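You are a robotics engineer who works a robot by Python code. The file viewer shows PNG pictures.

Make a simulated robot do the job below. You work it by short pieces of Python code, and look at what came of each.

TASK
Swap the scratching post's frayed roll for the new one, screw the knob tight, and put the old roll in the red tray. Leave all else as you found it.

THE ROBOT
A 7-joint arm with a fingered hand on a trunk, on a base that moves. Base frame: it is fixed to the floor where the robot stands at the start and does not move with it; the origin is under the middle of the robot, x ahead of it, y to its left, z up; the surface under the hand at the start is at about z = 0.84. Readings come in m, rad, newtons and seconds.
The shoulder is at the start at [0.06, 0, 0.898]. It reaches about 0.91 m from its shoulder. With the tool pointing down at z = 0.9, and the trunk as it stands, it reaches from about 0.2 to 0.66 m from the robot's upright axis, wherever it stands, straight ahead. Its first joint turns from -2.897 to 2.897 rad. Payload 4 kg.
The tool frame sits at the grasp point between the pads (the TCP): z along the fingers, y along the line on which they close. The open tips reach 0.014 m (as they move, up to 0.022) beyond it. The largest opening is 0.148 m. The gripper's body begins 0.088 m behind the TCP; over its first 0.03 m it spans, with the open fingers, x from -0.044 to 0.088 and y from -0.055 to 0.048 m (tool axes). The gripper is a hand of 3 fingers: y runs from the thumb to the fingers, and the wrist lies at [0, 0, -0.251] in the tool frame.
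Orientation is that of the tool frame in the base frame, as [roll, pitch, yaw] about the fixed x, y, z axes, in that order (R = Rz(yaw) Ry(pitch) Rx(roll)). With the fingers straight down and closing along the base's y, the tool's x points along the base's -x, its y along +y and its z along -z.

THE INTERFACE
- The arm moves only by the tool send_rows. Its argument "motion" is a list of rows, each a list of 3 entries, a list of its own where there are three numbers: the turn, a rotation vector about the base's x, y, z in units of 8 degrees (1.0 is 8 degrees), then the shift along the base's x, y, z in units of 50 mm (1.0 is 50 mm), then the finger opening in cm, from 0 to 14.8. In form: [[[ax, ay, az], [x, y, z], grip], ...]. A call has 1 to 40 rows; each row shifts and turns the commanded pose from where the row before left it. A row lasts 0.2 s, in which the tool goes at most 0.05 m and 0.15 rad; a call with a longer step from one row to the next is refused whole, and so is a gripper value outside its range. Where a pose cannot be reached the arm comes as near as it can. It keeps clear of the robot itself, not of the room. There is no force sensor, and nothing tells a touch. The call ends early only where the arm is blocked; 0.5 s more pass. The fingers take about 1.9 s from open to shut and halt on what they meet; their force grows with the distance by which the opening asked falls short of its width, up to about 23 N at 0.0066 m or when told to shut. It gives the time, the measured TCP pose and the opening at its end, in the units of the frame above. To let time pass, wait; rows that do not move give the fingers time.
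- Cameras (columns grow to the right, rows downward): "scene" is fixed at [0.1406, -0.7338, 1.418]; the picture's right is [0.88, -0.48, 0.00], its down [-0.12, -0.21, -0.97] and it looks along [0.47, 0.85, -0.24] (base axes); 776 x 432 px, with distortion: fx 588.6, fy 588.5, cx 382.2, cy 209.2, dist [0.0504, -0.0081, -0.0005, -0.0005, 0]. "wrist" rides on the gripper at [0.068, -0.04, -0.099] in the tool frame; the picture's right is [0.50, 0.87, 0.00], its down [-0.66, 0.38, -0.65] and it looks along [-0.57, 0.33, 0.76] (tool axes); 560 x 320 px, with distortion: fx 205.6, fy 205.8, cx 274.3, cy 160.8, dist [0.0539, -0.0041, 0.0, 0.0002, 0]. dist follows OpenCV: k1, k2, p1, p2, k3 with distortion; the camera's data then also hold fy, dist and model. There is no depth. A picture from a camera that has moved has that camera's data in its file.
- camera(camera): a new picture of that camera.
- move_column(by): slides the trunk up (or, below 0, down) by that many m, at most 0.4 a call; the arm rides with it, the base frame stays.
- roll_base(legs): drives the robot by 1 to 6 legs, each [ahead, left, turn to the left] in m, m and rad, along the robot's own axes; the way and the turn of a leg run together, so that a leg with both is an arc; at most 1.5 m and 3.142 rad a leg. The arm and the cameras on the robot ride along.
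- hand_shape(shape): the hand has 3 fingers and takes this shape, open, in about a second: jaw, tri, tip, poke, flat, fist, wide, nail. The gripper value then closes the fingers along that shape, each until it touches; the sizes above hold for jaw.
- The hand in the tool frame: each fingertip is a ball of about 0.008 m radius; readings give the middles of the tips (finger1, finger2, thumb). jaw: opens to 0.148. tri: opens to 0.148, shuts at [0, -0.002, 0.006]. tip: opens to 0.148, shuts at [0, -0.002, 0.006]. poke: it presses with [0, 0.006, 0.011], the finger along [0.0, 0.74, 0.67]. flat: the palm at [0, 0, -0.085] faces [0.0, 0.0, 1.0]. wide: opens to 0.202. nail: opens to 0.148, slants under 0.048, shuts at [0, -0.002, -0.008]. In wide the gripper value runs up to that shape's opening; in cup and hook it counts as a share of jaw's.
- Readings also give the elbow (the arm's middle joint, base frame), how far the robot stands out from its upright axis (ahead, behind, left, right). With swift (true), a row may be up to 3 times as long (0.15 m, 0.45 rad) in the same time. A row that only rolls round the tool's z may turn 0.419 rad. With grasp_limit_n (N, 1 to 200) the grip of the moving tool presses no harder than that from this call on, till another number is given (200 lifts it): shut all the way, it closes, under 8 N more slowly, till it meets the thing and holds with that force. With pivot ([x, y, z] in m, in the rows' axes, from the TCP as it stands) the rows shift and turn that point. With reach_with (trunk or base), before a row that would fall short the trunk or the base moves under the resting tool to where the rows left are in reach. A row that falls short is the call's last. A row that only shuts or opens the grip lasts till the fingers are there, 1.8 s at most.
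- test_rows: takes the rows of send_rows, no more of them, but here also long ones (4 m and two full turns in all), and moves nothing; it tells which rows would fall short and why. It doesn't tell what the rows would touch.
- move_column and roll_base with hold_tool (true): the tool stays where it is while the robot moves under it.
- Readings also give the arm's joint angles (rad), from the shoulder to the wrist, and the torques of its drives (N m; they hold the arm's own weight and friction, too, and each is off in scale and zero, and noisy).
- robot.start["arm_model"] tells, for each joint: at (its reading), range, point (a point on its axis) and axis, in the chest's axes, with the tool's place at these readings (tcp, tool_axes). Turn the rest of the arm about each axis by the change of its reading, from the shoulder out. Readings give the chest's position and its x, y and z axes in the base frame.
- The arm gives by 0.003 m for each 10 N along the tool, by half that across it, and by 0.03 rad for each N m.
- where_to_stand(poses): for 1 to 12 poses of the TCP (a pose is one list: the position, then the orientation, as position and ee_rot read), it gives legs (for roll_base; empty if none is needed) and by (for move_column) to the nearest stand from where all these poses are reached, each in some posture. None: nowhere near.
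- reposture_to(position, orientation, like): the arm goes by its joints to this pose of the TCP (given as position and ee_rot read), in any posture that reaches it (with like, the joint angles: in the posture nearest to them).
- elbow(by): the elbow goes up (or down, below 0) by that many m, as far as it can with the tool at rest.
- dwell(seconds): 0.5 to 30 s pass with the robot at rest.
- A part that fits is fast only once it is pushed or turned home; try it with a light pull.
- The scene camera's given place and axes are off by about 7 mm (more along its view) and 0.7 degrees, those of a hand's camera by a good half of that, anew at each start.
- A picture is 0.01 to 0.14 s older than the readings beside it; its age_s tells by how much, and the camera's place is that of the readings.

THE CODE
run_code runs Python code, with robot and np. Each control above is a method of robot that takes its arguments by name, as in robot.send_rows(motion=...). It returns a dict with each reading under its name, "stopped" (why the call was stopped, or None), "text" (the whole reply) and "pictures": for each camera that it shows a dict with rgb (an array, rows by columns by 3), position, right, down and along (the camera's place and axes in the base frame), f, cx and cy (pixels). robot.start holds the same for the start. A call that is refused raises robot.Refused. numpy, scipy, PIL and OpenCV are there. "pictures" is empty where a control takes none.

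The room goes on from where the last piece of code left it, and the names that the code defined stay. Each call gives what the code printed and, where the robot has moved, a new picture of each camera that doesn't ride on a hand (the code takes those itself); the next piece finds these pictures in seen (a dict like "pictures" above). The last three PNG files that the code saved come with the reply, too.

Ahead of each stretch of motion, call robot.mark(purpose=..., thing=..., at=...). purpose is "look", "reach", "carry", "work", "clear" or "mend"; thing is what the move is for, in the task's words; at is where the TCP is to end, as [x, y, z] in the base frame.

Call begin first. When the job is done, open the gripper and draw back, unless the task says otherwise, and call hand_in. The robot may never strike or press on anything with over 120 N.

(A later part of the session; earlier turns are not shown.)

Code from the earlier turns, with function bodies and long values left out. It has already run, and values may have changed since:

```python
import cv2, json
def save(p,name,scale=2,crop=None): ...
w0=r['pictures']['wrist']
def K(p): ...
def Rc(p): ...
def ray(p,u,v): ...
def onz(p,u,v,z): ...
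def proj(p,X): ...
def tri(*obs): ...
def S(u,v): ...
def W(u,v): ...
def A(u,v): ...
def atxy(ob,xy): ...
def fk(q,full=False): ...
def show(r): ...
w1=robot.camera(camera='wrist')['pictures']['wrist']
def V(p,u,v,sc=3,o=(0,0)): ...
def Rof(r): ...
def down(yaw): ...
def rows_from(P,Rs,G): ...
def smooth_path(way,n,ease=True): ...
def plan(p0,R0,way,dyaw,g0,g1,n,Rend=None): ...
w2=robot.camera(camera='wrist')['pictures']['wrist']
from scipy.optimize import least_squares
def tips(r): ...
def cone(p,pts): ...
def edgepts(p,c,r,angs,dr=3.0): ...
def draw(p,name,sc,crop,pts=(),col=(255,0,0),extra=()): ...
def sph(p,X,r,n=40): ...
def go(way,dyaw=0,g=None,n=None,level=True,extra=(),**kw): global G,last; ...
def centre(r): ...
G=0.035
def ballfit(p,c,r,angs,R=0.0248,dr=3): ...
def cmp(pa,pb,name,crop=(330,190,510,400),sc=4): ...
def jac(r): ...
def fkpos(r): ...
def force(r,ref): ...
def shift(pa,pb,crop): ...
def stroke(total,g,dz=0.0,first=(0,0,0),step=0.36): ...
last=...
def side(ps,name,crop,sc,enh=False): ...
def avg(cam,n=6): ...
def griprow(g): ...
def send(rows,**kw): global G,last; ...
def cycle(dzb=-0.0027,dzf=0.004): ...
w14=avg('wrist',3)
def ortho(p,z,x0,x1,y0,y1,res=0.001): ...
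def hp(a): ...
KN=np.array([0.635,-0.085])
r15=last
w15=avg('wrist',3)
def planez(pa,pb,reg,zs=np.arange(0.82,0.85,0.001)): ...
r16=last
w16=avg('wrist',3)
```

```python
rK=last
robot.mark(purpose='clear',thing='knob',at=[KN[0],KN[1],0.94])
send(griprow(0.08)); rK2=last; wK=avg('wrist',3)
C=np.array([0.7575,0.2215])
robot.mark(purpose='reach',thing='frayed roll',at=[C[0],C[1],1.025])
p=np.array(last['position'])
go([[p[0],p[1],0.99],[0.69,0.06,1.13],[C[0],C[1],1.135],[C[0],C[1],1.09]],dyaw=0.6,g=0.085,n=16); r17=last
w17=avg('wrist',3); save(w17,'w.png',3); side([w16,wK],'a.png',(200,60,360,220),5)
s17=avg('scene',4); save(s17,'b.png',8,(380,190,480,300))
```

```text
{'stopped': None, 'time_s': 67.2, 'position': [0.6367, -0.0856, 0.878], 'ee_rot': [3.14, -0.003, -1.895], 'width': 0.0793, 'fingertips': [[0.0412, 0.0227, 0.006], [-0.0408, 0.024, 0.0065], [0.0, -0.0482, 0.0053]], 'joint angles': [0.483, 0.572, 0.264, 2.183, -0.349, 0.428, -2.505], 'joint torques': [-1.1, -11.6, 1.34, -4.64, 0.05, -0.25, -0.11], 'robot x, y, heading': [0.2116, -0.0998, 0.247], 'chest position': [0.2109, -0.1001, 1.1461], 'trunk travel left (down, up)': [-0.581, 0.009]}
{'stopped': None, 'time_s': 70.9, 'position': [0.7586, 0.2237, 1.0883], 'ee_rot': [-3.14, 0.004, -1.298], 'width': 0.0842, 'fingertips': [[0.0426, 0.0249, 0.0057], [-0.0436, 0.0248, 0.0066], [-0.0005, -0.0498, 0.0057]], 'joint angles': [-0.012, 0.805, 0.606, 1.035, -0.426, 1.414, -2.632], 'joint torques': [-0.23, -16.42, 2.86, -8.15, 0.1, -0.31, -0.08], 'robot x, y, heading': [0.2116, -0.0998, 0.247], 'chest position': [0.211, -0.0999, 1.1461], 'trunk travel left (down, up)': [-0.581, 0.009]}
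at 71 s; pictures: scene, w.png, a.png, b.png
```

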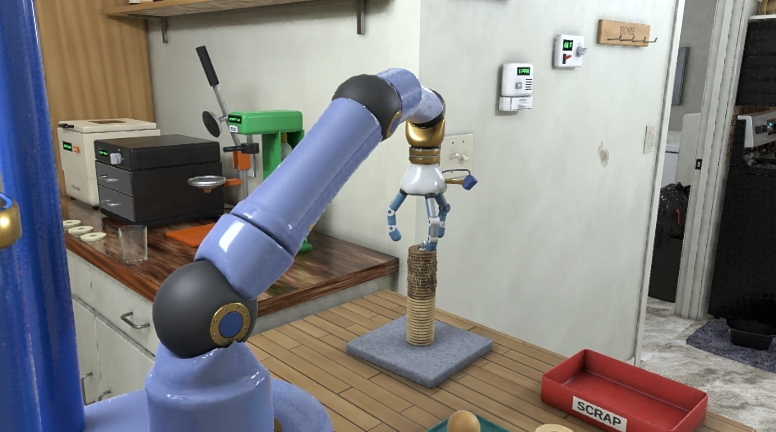

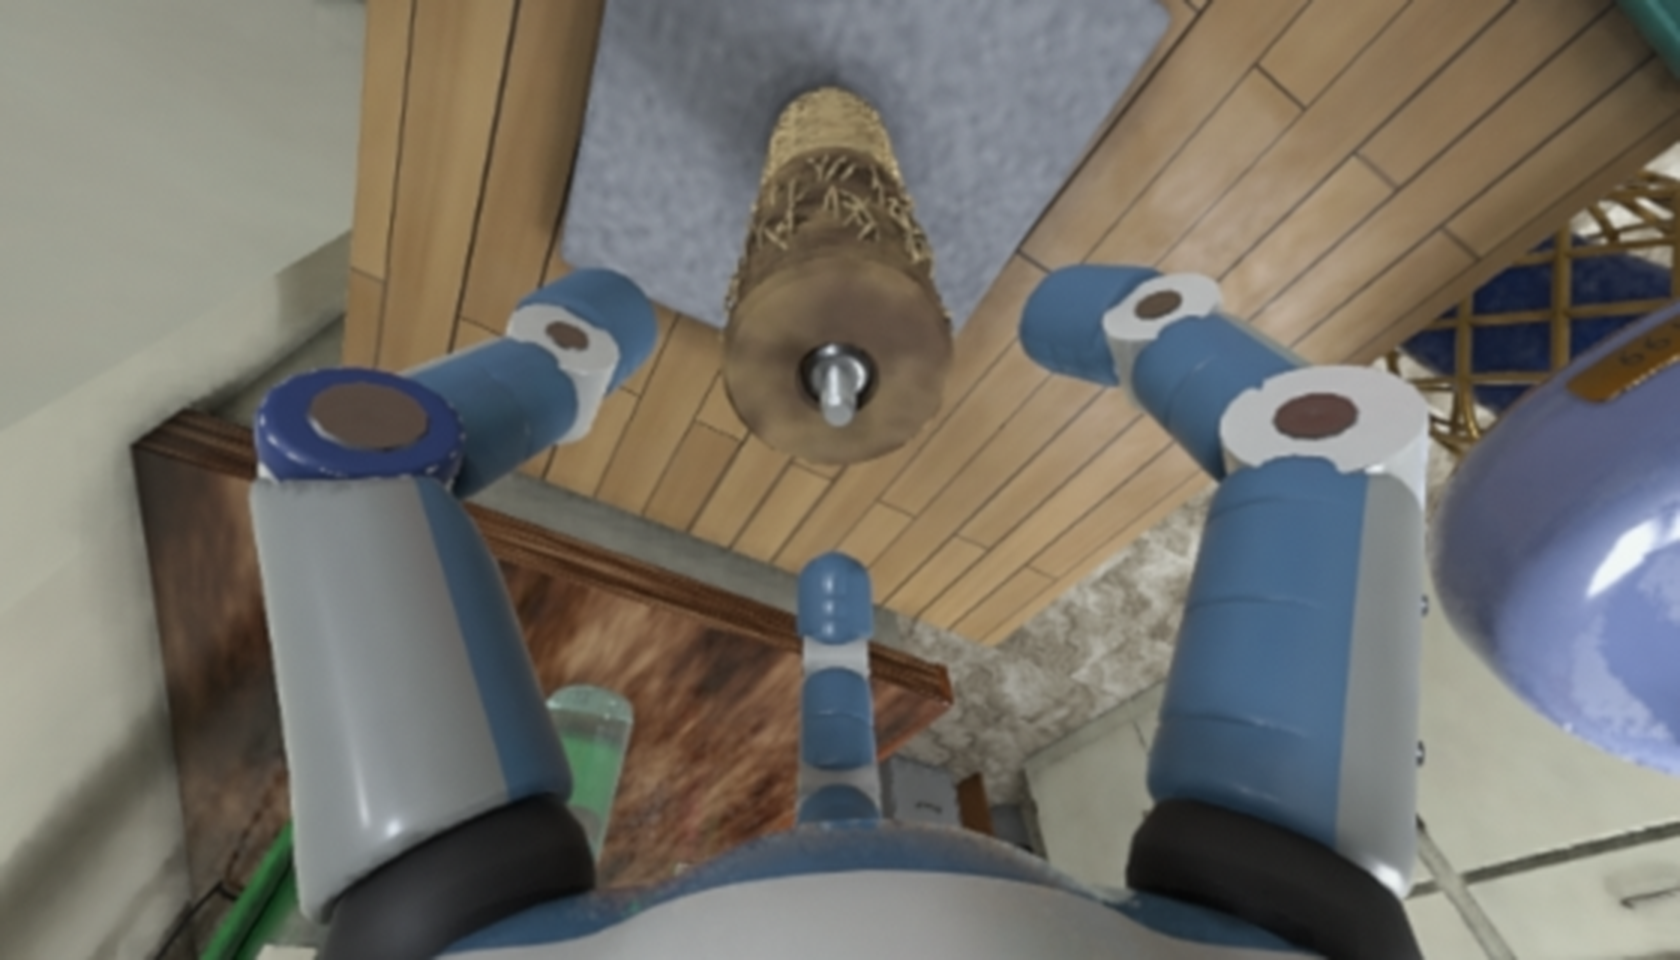

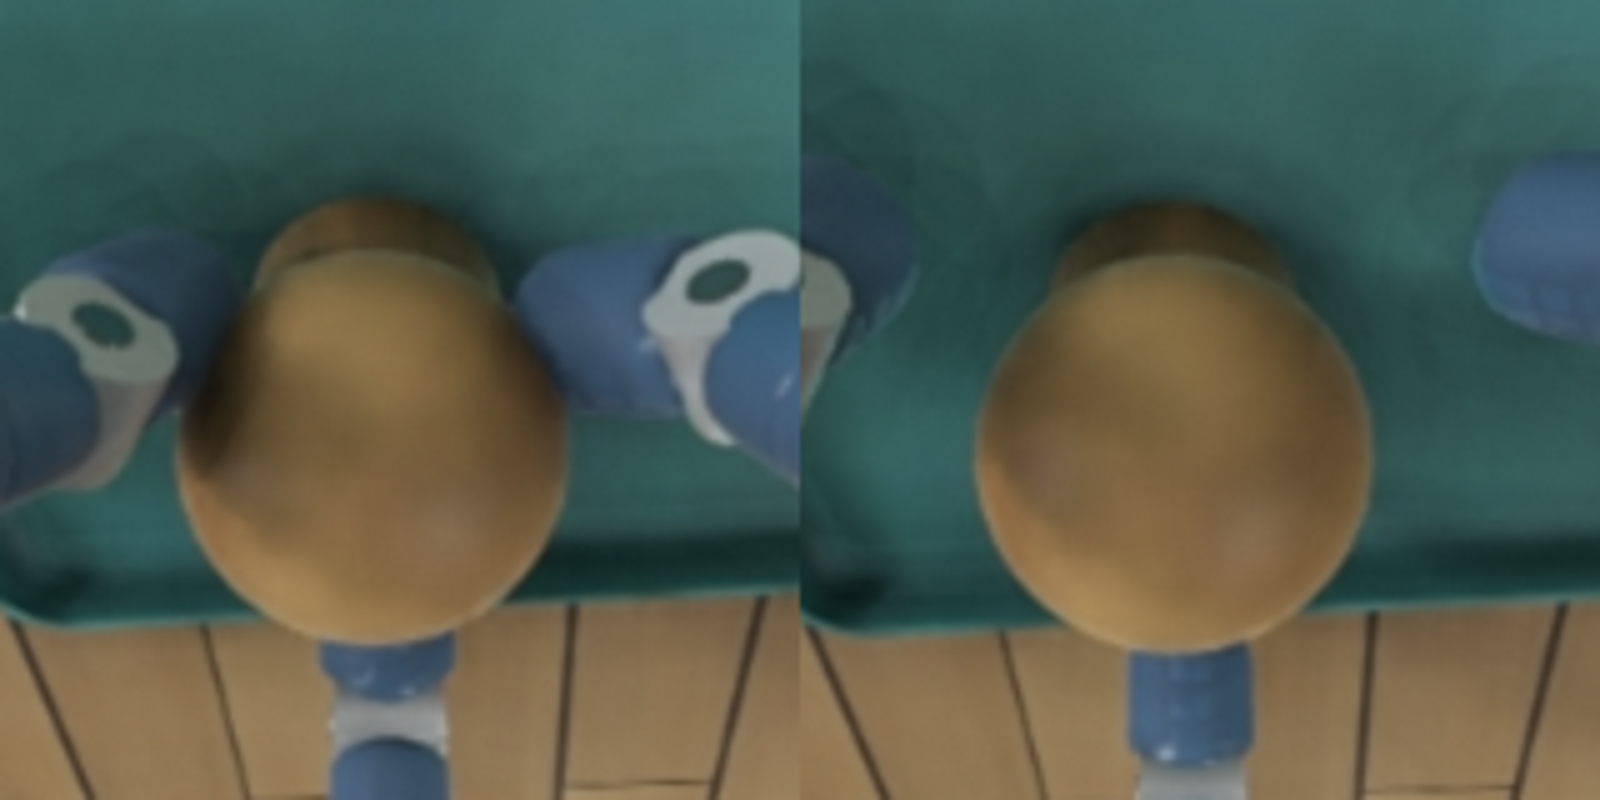

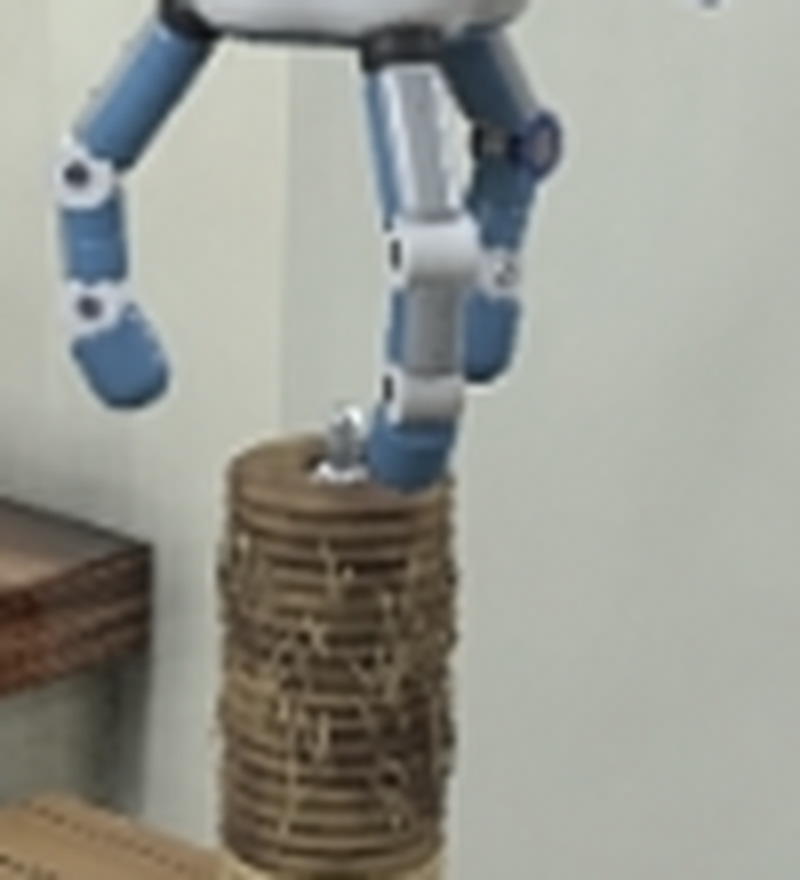

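```python
def circfit(p,pts,z):
    X=np.array([onz(p,u,v,z)[:2] for u,v in pts]);f=least_squares(lambda x:np.hypot(*(X-x[:2]).T)-x[2],np.r_[X.mean(0),0.02],loss='soft_l1',f_scale=3e-4)
    return f.x,np.std(f.fun)
e=edgepts(w17,V(w17,838,358)[1:],35.5,np.radians(np.r_[5:176:6]),4)
print('roll',circfit(w17,e,1.0545))
eh=edgepts(w17,V(w17,838,375)[1:],12,np.radians(np.r_[140:400:10]),2)
print('hole',circfit(w17,eh,1.0545))
print('tip',onz(*V(w17,839,410),1.069), tri(V(w17,839,410),V(s17,345,410,8,(380,190))))
draw(w17,'a.png',10,(230,75,330,165),np.vstack([e,eh]))
robot.mark(purpose='reach',thing='frayed roll',at=[0.758,0.2222,1.02])
print(robot.test_rows(motion=plan(np.array(last['position']),Rof(last),[[0.758,0.2222,1.02],[0.758,0.2222,1.16]],0,.085,.085,8))['text'])
```

```text
roll (array([0.7557, 0.2235, 0.0283]), np.float64(0.0011368633281355275))
hole (array([0.7565, 0.2228, 0.0089]), np.float64(0.0009088952544726542))
tip [0.7554 0.2228 1.069 ] (array([0.7586, 0.2198, 1.0735]), [0.001103132614312921, 0.0011031326143127868])
every row is in reach
fingertips at the last pose, as now bent (base frame): [[0.744, 0.174, 1.156], [0.721, 0.257, 1.156], [0.805, 0.235, 1.156]]
at 71 s; pictures: scene, a.png
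```

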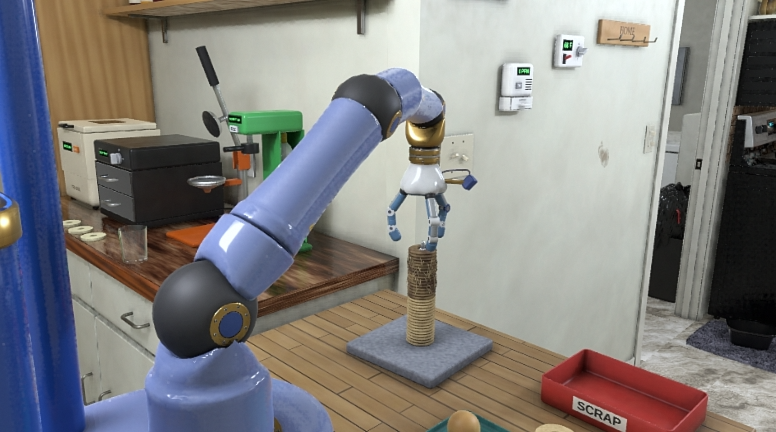

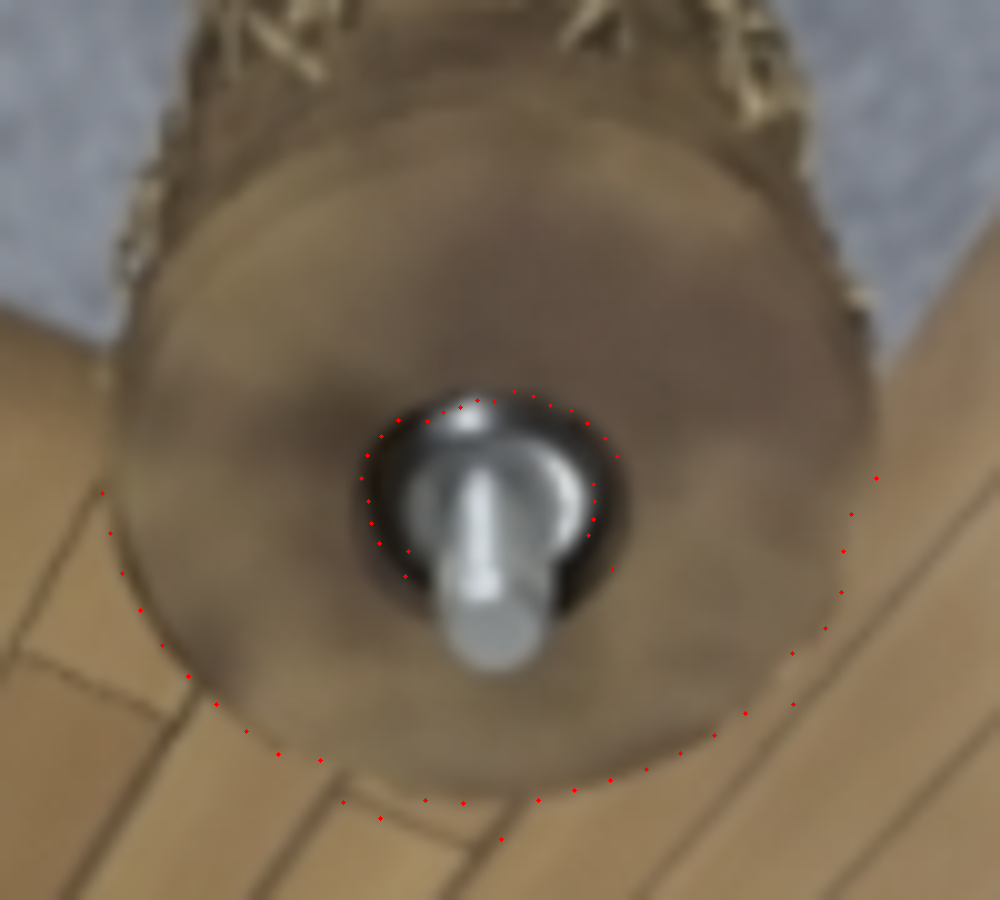

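```python
C=np.array([0.7578,0.2225])
go([[C[0],C[1],1.022]],n=3); r18=last; w18=avg('wrist',2)
send(griprow(0.04)); r19=last; print(centre(last),force(last,r18))
w19=avg('wrist',3); save(w19,'w.png',3)
s19=avg('scene',4); save(s19,'b.png',8,(380,200,480,320))
```

```text
{'stopped': None, 'time_s': 72.0, 'position': [0.7556, 0.2212, 1.0236], 'ee_rot': [-3.14, 0.004, -1.3], 'width': 0.0842, 'fingertips': [[0.0426, 0.0249, 0.0057], [-0.0436, 0.0248, 0.0066], [-0.0005, -0.0498, 0.0057]], 'joint angles': [0.009, 0.843, 0.586, 1.18, -0.449, 1.241, -2.599], 'joint torques': [-0.66, -16.01, 3.03, -8.56, -0.04, -0.29, -0.13], 'robot x, y, heading': [0.2116, -0.0998, 0.247], 'chest position': [0.2109, -0.1, 1.1461], 'trunk travel left (down, up)': [-0.581, 0.009]}
{'stopped': None, 'time_s': 73.4, 'position': [0.7564, 0.2219, 1.0232], 'ee_rot': [-3.138, 0.004, -1.3], 'width': 0.0539, 'fingertips': [[0.0292, 0.0151, 0.0048], [-0.0278, 0.0162, 0.0048], [0.0002, -0.0337, 0.0048]], 'joint angles': [0.007, 0.843, 0.585, 1.178, -0.449, 1.241, -2.599], 'joint torques': [-1.34, -17.35, 3.21, -8.13, 0.31, 0.27, -0.12], 'robot x, y, heading': [0.2116, -0.0998, 0.247], 'chest position': [0.2113, -0.0999, 1.1461], 'trunk travel left (down, up)': [-0.581, 0.009]}
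(array([0.7573, 0.2218]), np.float64(0.03290850255715284), array([1.0182, 1.0185, 1.0185])) (array([-2.6547, -0.7671,  2.6154]), array([-0.243 , -0.245 , -0.4494,  0.2591,  0.0169, -0.0349,  0.01  ]))
at 73 s; pictures: scene, w.png, b.png
```

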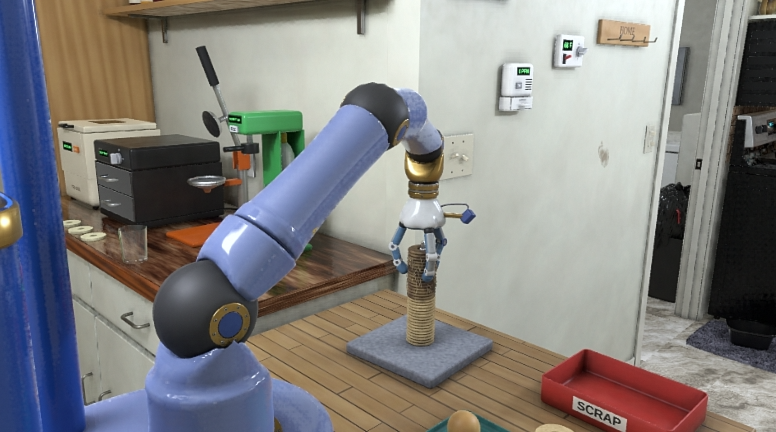

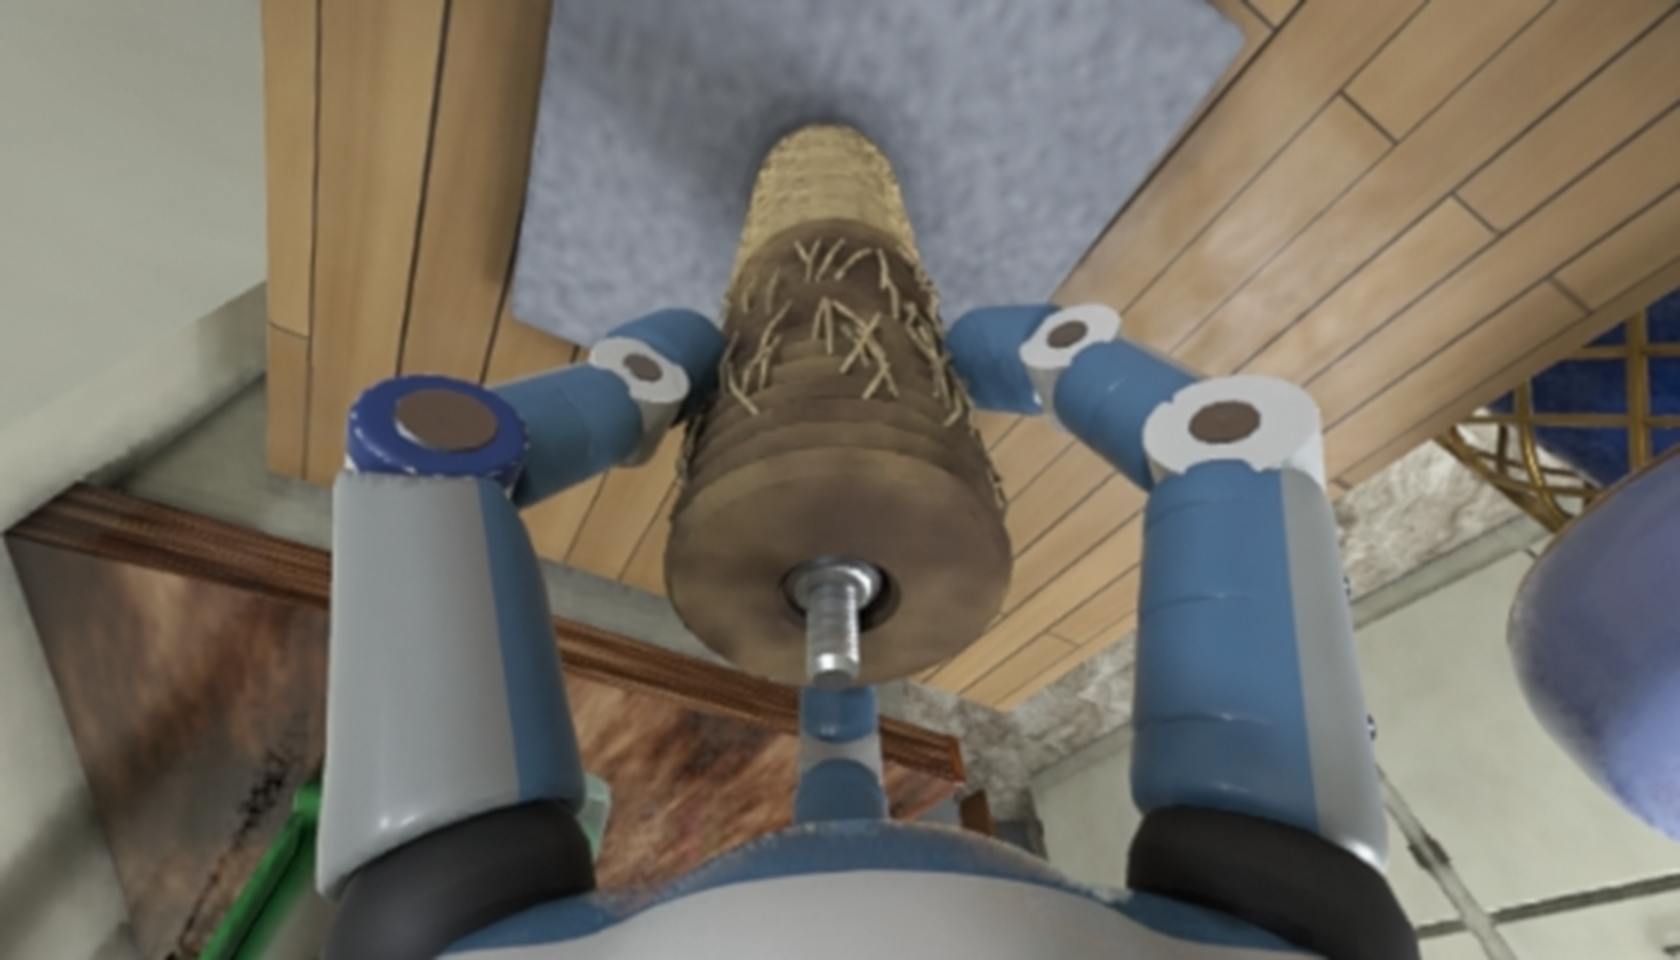

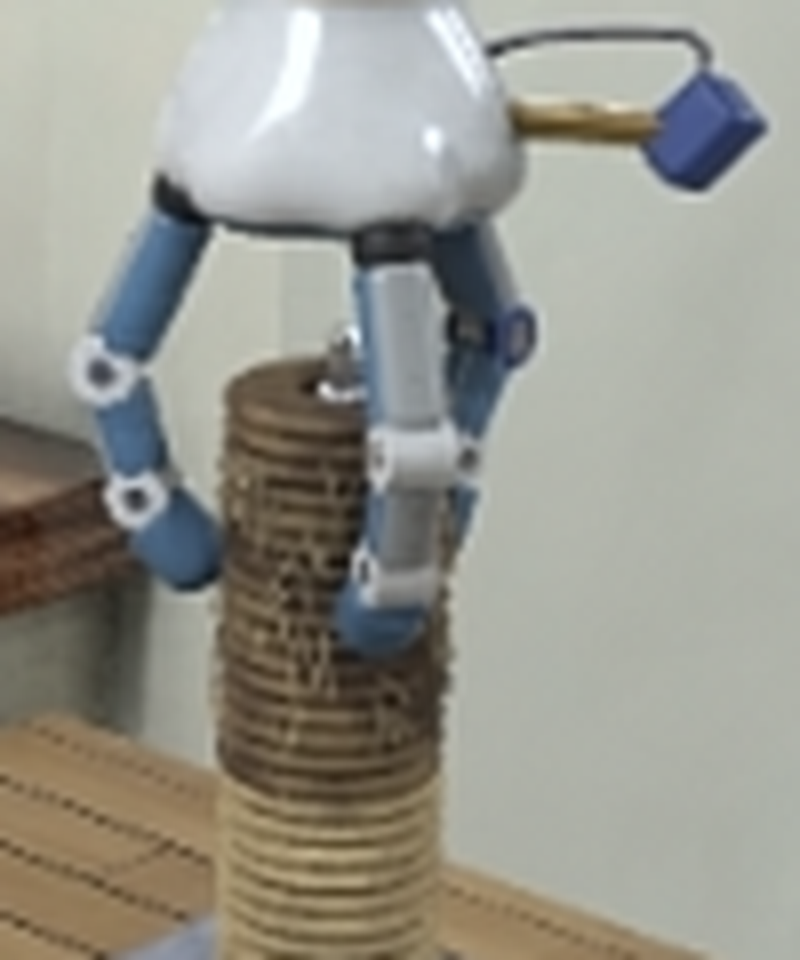

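```python
robot.mark(purpose='carry',thing='frayed roll',at=[0.758,0.2222,1.155])
dz=[0.005,0.012,0.02,0.025,0.025,0.022,0.016,0.007]
rows=[[[0,0,0],[0.0008/0.05*(i<2),0.0002/0.05*(i<2),z/0.05],4.0] for i,z in enumerate(dz)]
send(rows); r20=last
w20=avg('wrist',3); save(w20,'w.png',3)
s20=avg('scene',6); save(s20,'b.png',8,(380,190,480,320))
```

```text
{'stopped': None, 'time_s': 75.4, 'position': [0.7584, 0.2207, 1.1567], 'ee_rot': [3.138, -0.001, -1.301], 'width': 0.0539, 'fingertips': [[0.0292, 0.0151, 0.0048], [-0.0278, 0.0162, 0.0048], [0.0002, -0.0337, 0.0048]], 'joint angles': [-0.061, 0.799, 0.604, 0.815, -0.421, 1.623, -2.674], 'joint torques': [-1.53, -16.47, 2.44, -8.92, -0.05, -0.11, -0.07], 'robot x, y, heading': [0.2116, -0.0998, 0.247], 'chest position': [0.2111, -0.0999, 1.1461], 'trunk travel left (down, up)': [-0.581, 0.009]}
at 75 s; pictures: scene, w.png, b.png
```

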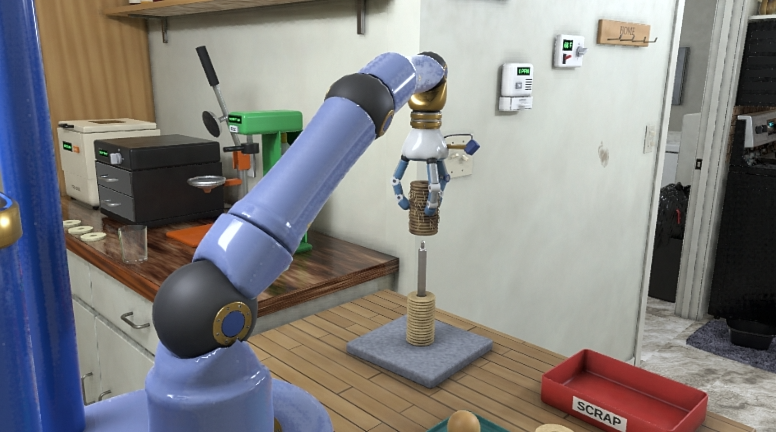

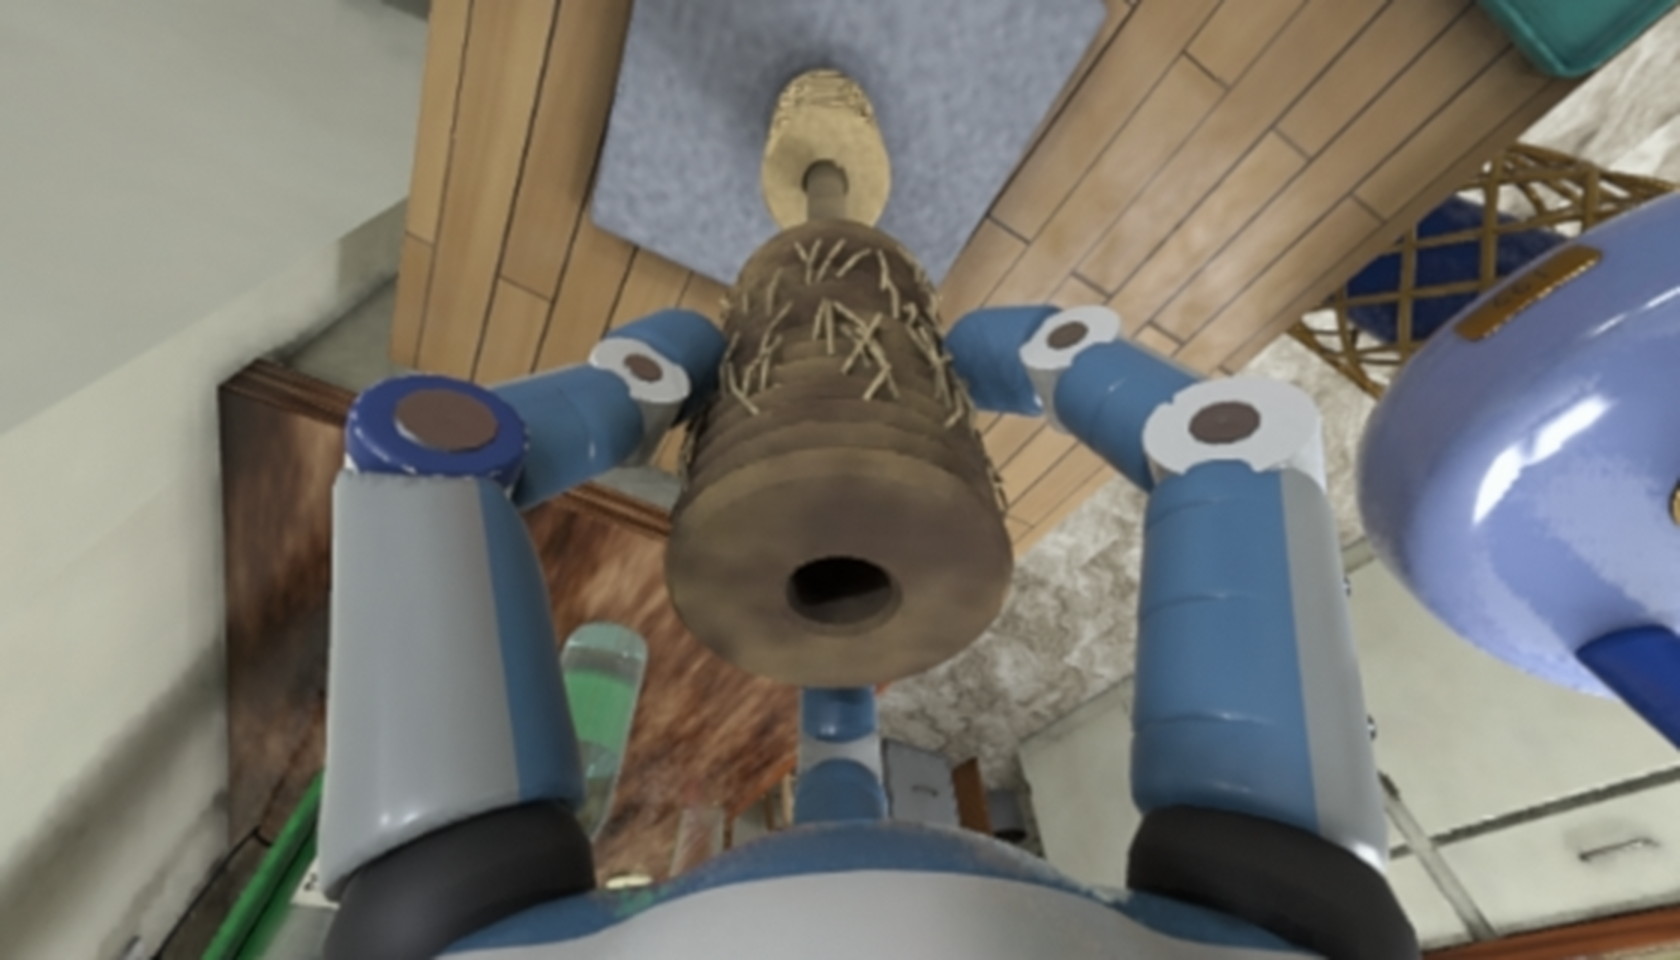

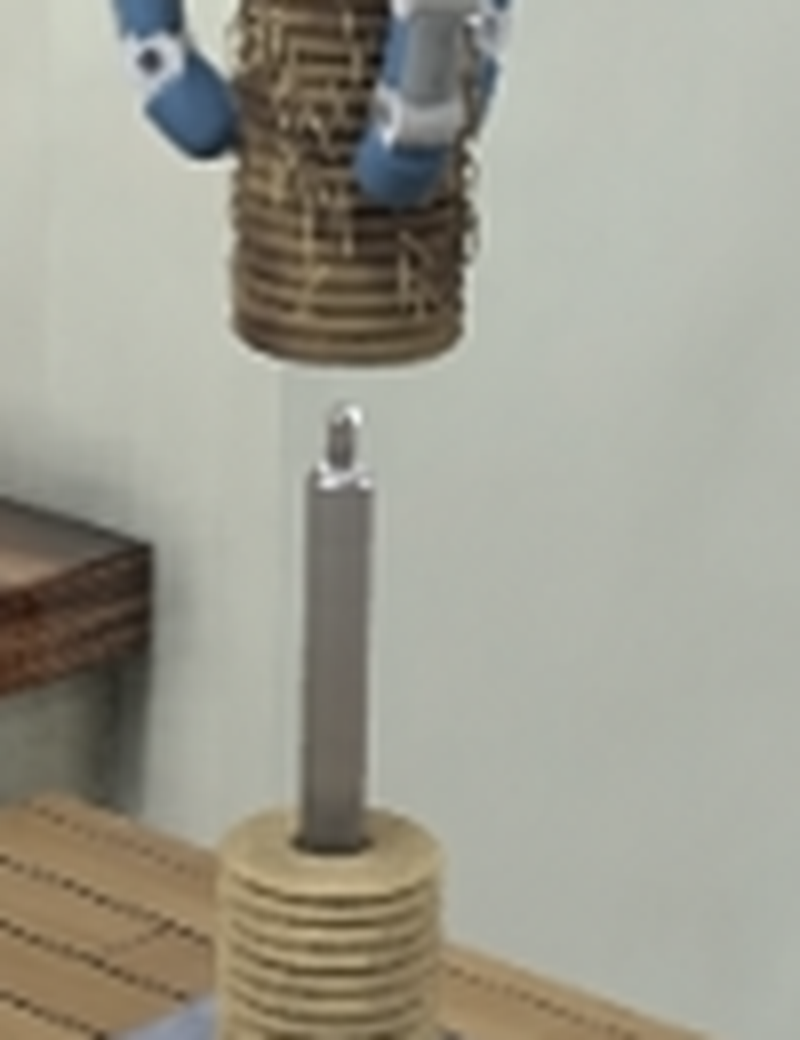

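```python
T=np.array([0.917,-0.08])
way=[[0.80,0.14,1.16],[0.90,-0.04,1.04],[T[0],T[1],0.99],[T[0],T[1],0.91]]
rows=plan(np.array(last['position']),Rof(last),way,-0.6,G,G,16,Rend=down(last['ee_rot'][2]-0.6))
t=robot.test_rows(motion=rows);print(t['text'])
print(smooth_path([last['position']]+way,16))
if t['text'].startswith('every'):
    robot.mark(purpose='carry',thing='frayed roll',at=[T[0],T[1],0.904])
    send(rows); r21=last
    w21=avg('wrist',2); save(w21,'w.png',3)
    s21=avg('scene',2); save(s21,'b.png',5,(520,250,730,432))
```

```text
every row is in reach
fingertips at the last pose, as now bent (base frame): [[0.892, -0.101, 0.905], [0.91, -0.046, 0.904], [0.949, -0.089, 0.905]]
[[ 0.7584  0.2207  1.1567]
 [ 0.7663  0.2054  1.1573]
 [ 0.7764  0.1858  1.1581]
 [ 0.7884  0.1627  1.1568]
 [ 0.8019  0.1376  1.1489]
 [ 0.8162  0.1113  1.1367]
 [ 0.8311  0.0842  1.1217]
 [ 0.8462  0.0568  1.1045]
 [ 0.8615  0.0293  1.086 ]
 [ 0.8764  0.0021  1.067 ]
 [ 0.8906 -0.0242  1.0474]
 [ 0.9032 -0.0487  1.0269]
 [ 0.9119 -0.0681  1.0028]
 [ 0.916  -0.0778  0.9753]
 [ 0.917  -0.08    0.9493]
 [ 0.917  -0.08    0.9272]
 [ 0.917  -0.08    0.91  ]]
{'stopped': None, 'time_s': 79.1, 'position': [0.9155, -0.0804, 0.9106], 'ee_rot': [-3.14, -0.003, -1.898], 'width': 0.0542, 'fingertips': [[0.0273, 0.0155, 0.0057], [-0.0289, 0.0159, 0.0048], [0.0002, -0.0337, 0.0048]], 'joint angles': [0.374, 1.241, 0.408, 0.675, -0.407, 1.276, -2.672], 'joint torques': [-1.13, -20.08, 2.09, -8.86, 0.05, -0.25, -0.12], 'robot x, y, heading': [0.2116, -0.0998, 0.247], 'chest position': [0.2111, -0.1001, 1.1461], 'trunk travel left (down, up)': [-0.581, 0.009]}
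at 79 s; pictures: scene, w.png, b.png
```

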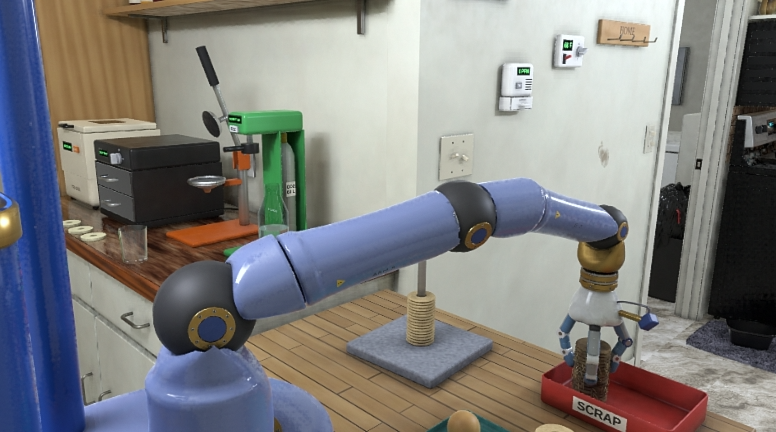

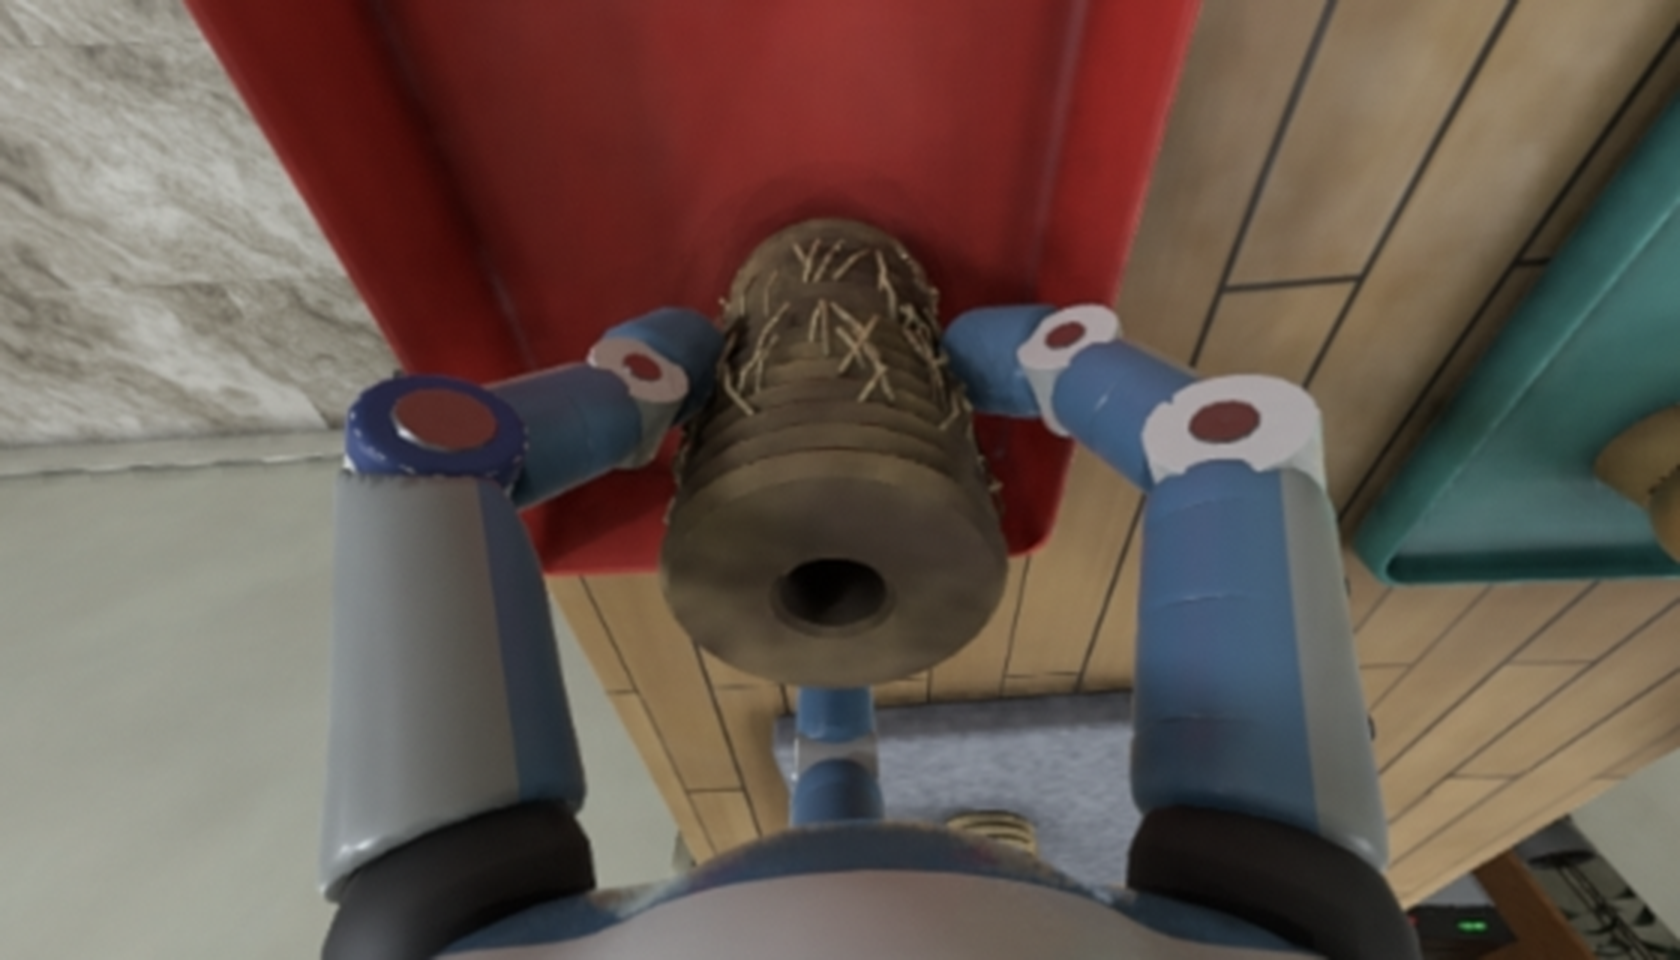

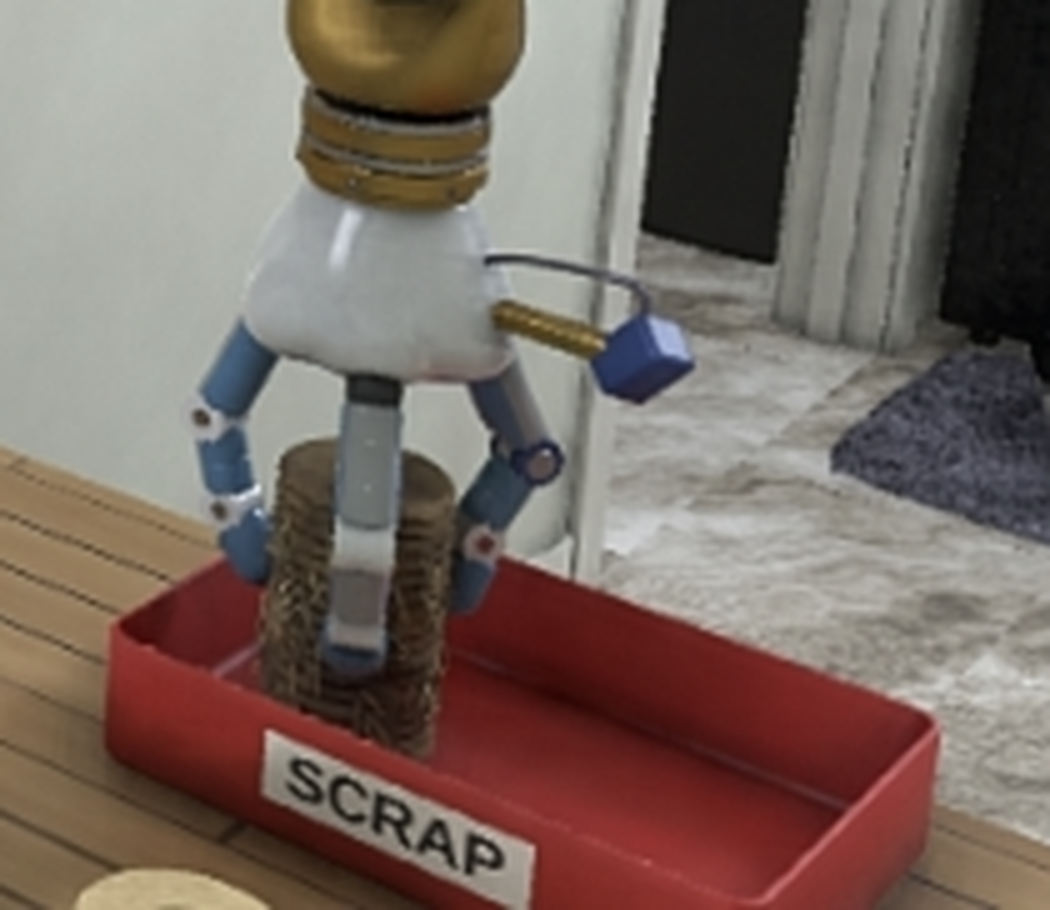

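```python
send([[[0,0,0],[0,0,-0.005/0.05],4.0],[[0,0,0],[0,0,-0.003/0.05],4.0]]); print(force(last,r21)); r22=last
w22=avg('wrist',2); side([w21,w22],'a.png',(200,50,360,240),5)
```

```text
{'stopped': None, 'time_s': 80.0, 'position': [0.9155, -0.0789, 0.9021], 'ee_rot': [-3.139, -0.003, -1.895], 'width': 0.0543, 'fingertips': [[0.0288, 0.0151, 0.0046], [-0.0277, 0.0156, 0.0051], [-0.0001, -0.0351, 0.0042]], 'joint angles': [0.37, 1.257, 0.407, 0.668, -0.408, 1.267, -2.674], 'joint torques': [-0.86, -19.39, 1.95, -8.08, 0.0, -0.45, -0.1], 'robot x, y, heading': [0.2116, -0.0998, 0.247], 'chest position': [0.2109, -0.1002, 1.1461], 'trunk travel left (down, up)': [-0.581, 0.009]}
(array([ 0.6517, -0.1618, -1.6766]), array([ 0.1615, -0.2251,  0.0435,  0.5022,  0.0095, -0.0443,  0.02  ]))
at 80 s; pictures: scene, a.png
```

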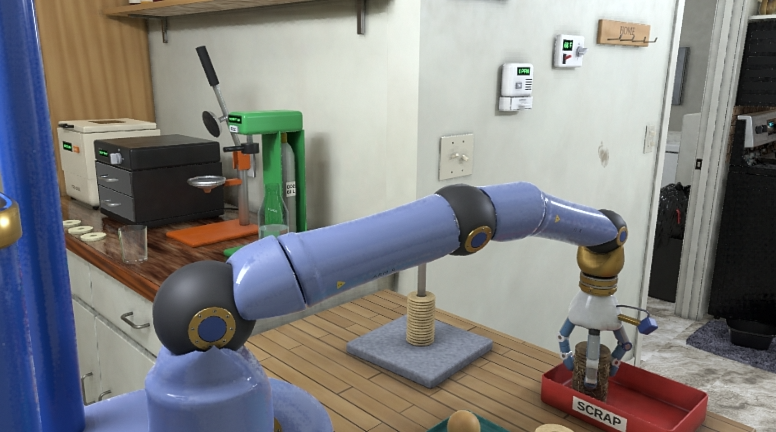

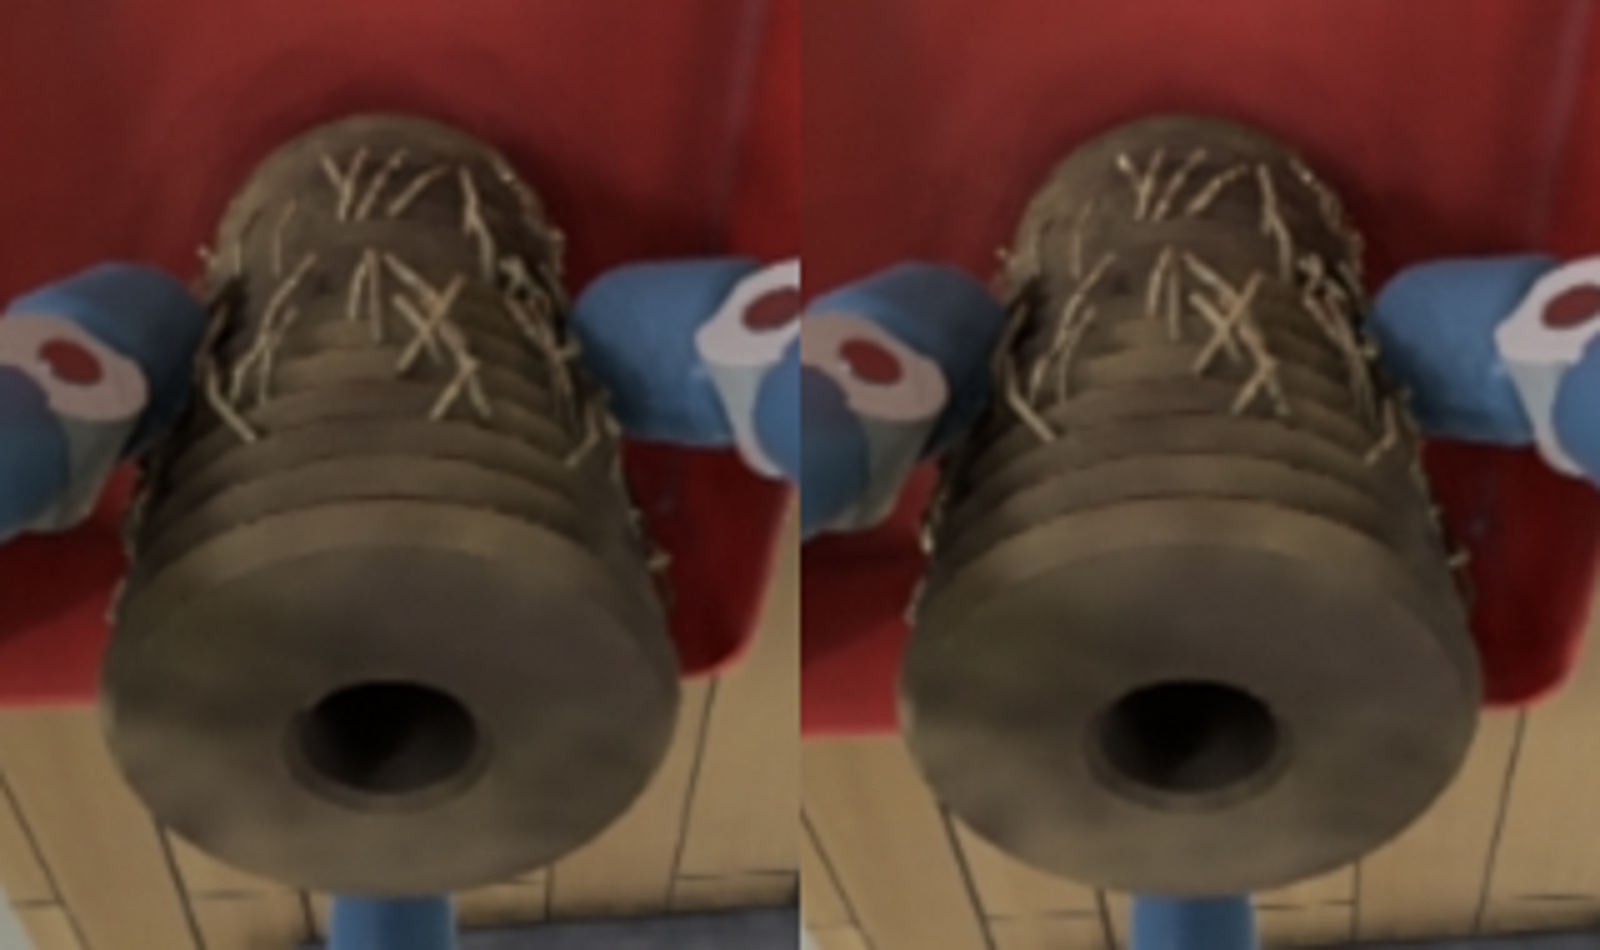

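```python
robot.mark(purpose='clear',thing='frayed roll',at=[T[0],T[1],0.97])
send([[[0,0,0],[0,0,-0.001/0.05],4.0]]+griprow(0.075)); w23=avg('wrist',2)
N=np.array([0.678,-0.232])
p=np.array(last['position'])
way=[[p[0],p[1],0.965],[p[0]-0.005,p[1]-0.003,1.0],[0.72,-0.205,1.015],[N[0],N[1],0.98]]
rows=plan(p,Rof(last),way,-0.3,G,0.09,12,Rend=down(last['ee_rot'][2]-0.3))
t=robot.test_rows(motion=rows);print(t['text']);print(smooth_path([p]+way,12))
side([w22,w23],'a.png',(200,50,360,240),5)
if t['text'].startswith('every'):
    robot.mark(purpose='reach',thing='new roll',at=[N[0],N[1],0.905])
    send(rows); r24=last
    w24=avg('wrist',3); save(w24,'w.png',3)
```

```text
{'stopped': None, 'time_s': 81.4, 'position': [0.9164, -0.0785, 0.9015], 'ee_rot': [-3.139, -0.004, -1.895], 'width': 0.0755, 'fingertips': [[0.0395, 0.0215, 0.006], [-0.0403, 0.0223, 0.0062], [0.0001, -0.0451, 0.0048]], 'joint angles': [0.368, 1.258, 0.407, 0.667, -0.408, 1.265, -2.674], 'joint torques': [-1.02, -19.4, 1.91, -8.61, 0.06, -0.23, -0.1], 'robot x, y, heading': [0.2116, -0.0998, 0.247], 'chest position': [0.2111, -0.1001, 1.1461], 'trunk travel left (down, up)': [-0.581, 0.009]}
every row is in reach
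fingertips at the last pose, as now bent (base frame): [[0.638, -0.251, 0.973], [0.684, -0.186, 0.973], [0.715, -0.258, 0.974]]
[[ 0.9164 -0.0785  0.9015]
 [ 0.9164 -0.0785  0.9208]
 [ 0.9163 -0.0786  0.9466]
 [ 0.9145 -0.0796  0.9776]
 [ 0.8928 -0.0935  0.9963]
 [ 0.8617 -0.1136  1.0026]
 [ 0.8293 -0.1345  1.0064]
 [ 0.7967 -0.1555  1.0088]
 [ 0.7652 -0.1759  1.0098]
 [ 0.7358 -0.1948  1.0085]
 [ 0.7101 -0.2113  1.0035]
 [ 0.6913 -0.2234  0.9911]
 [ 0.678  -0.232   0.98  ]]
{'stopped': None, 'time_s': 84.3, 'position': [0.6791, -0.2316, 0.9791], 'ee_rot': [-3.137, 0.004, -2.193], 'width': 0.0895, 'fingertips': [[0.0465, 0.0269, 0.0047], [-0.0446, 0.026, 0.0061], [0.0003, -0.0525, 0.006]], 'joint angles': [0.929, 0.48, 0.405, 1.904, -0.251, 0.801, -2.656], 'joint torques': [-1.63, -11.56, 1.64, -7.54, -0.03, -0.15, -0.05], 'robot x, y, heading': [0.2116, -0.0998, 0.247], 'chest position': [0.2109, -0.1002, 1.1461], 'trunk travel left (down, up)': [-0.581, 0.009]}
at 84 s; pictures: scene, a.png, w.png
```

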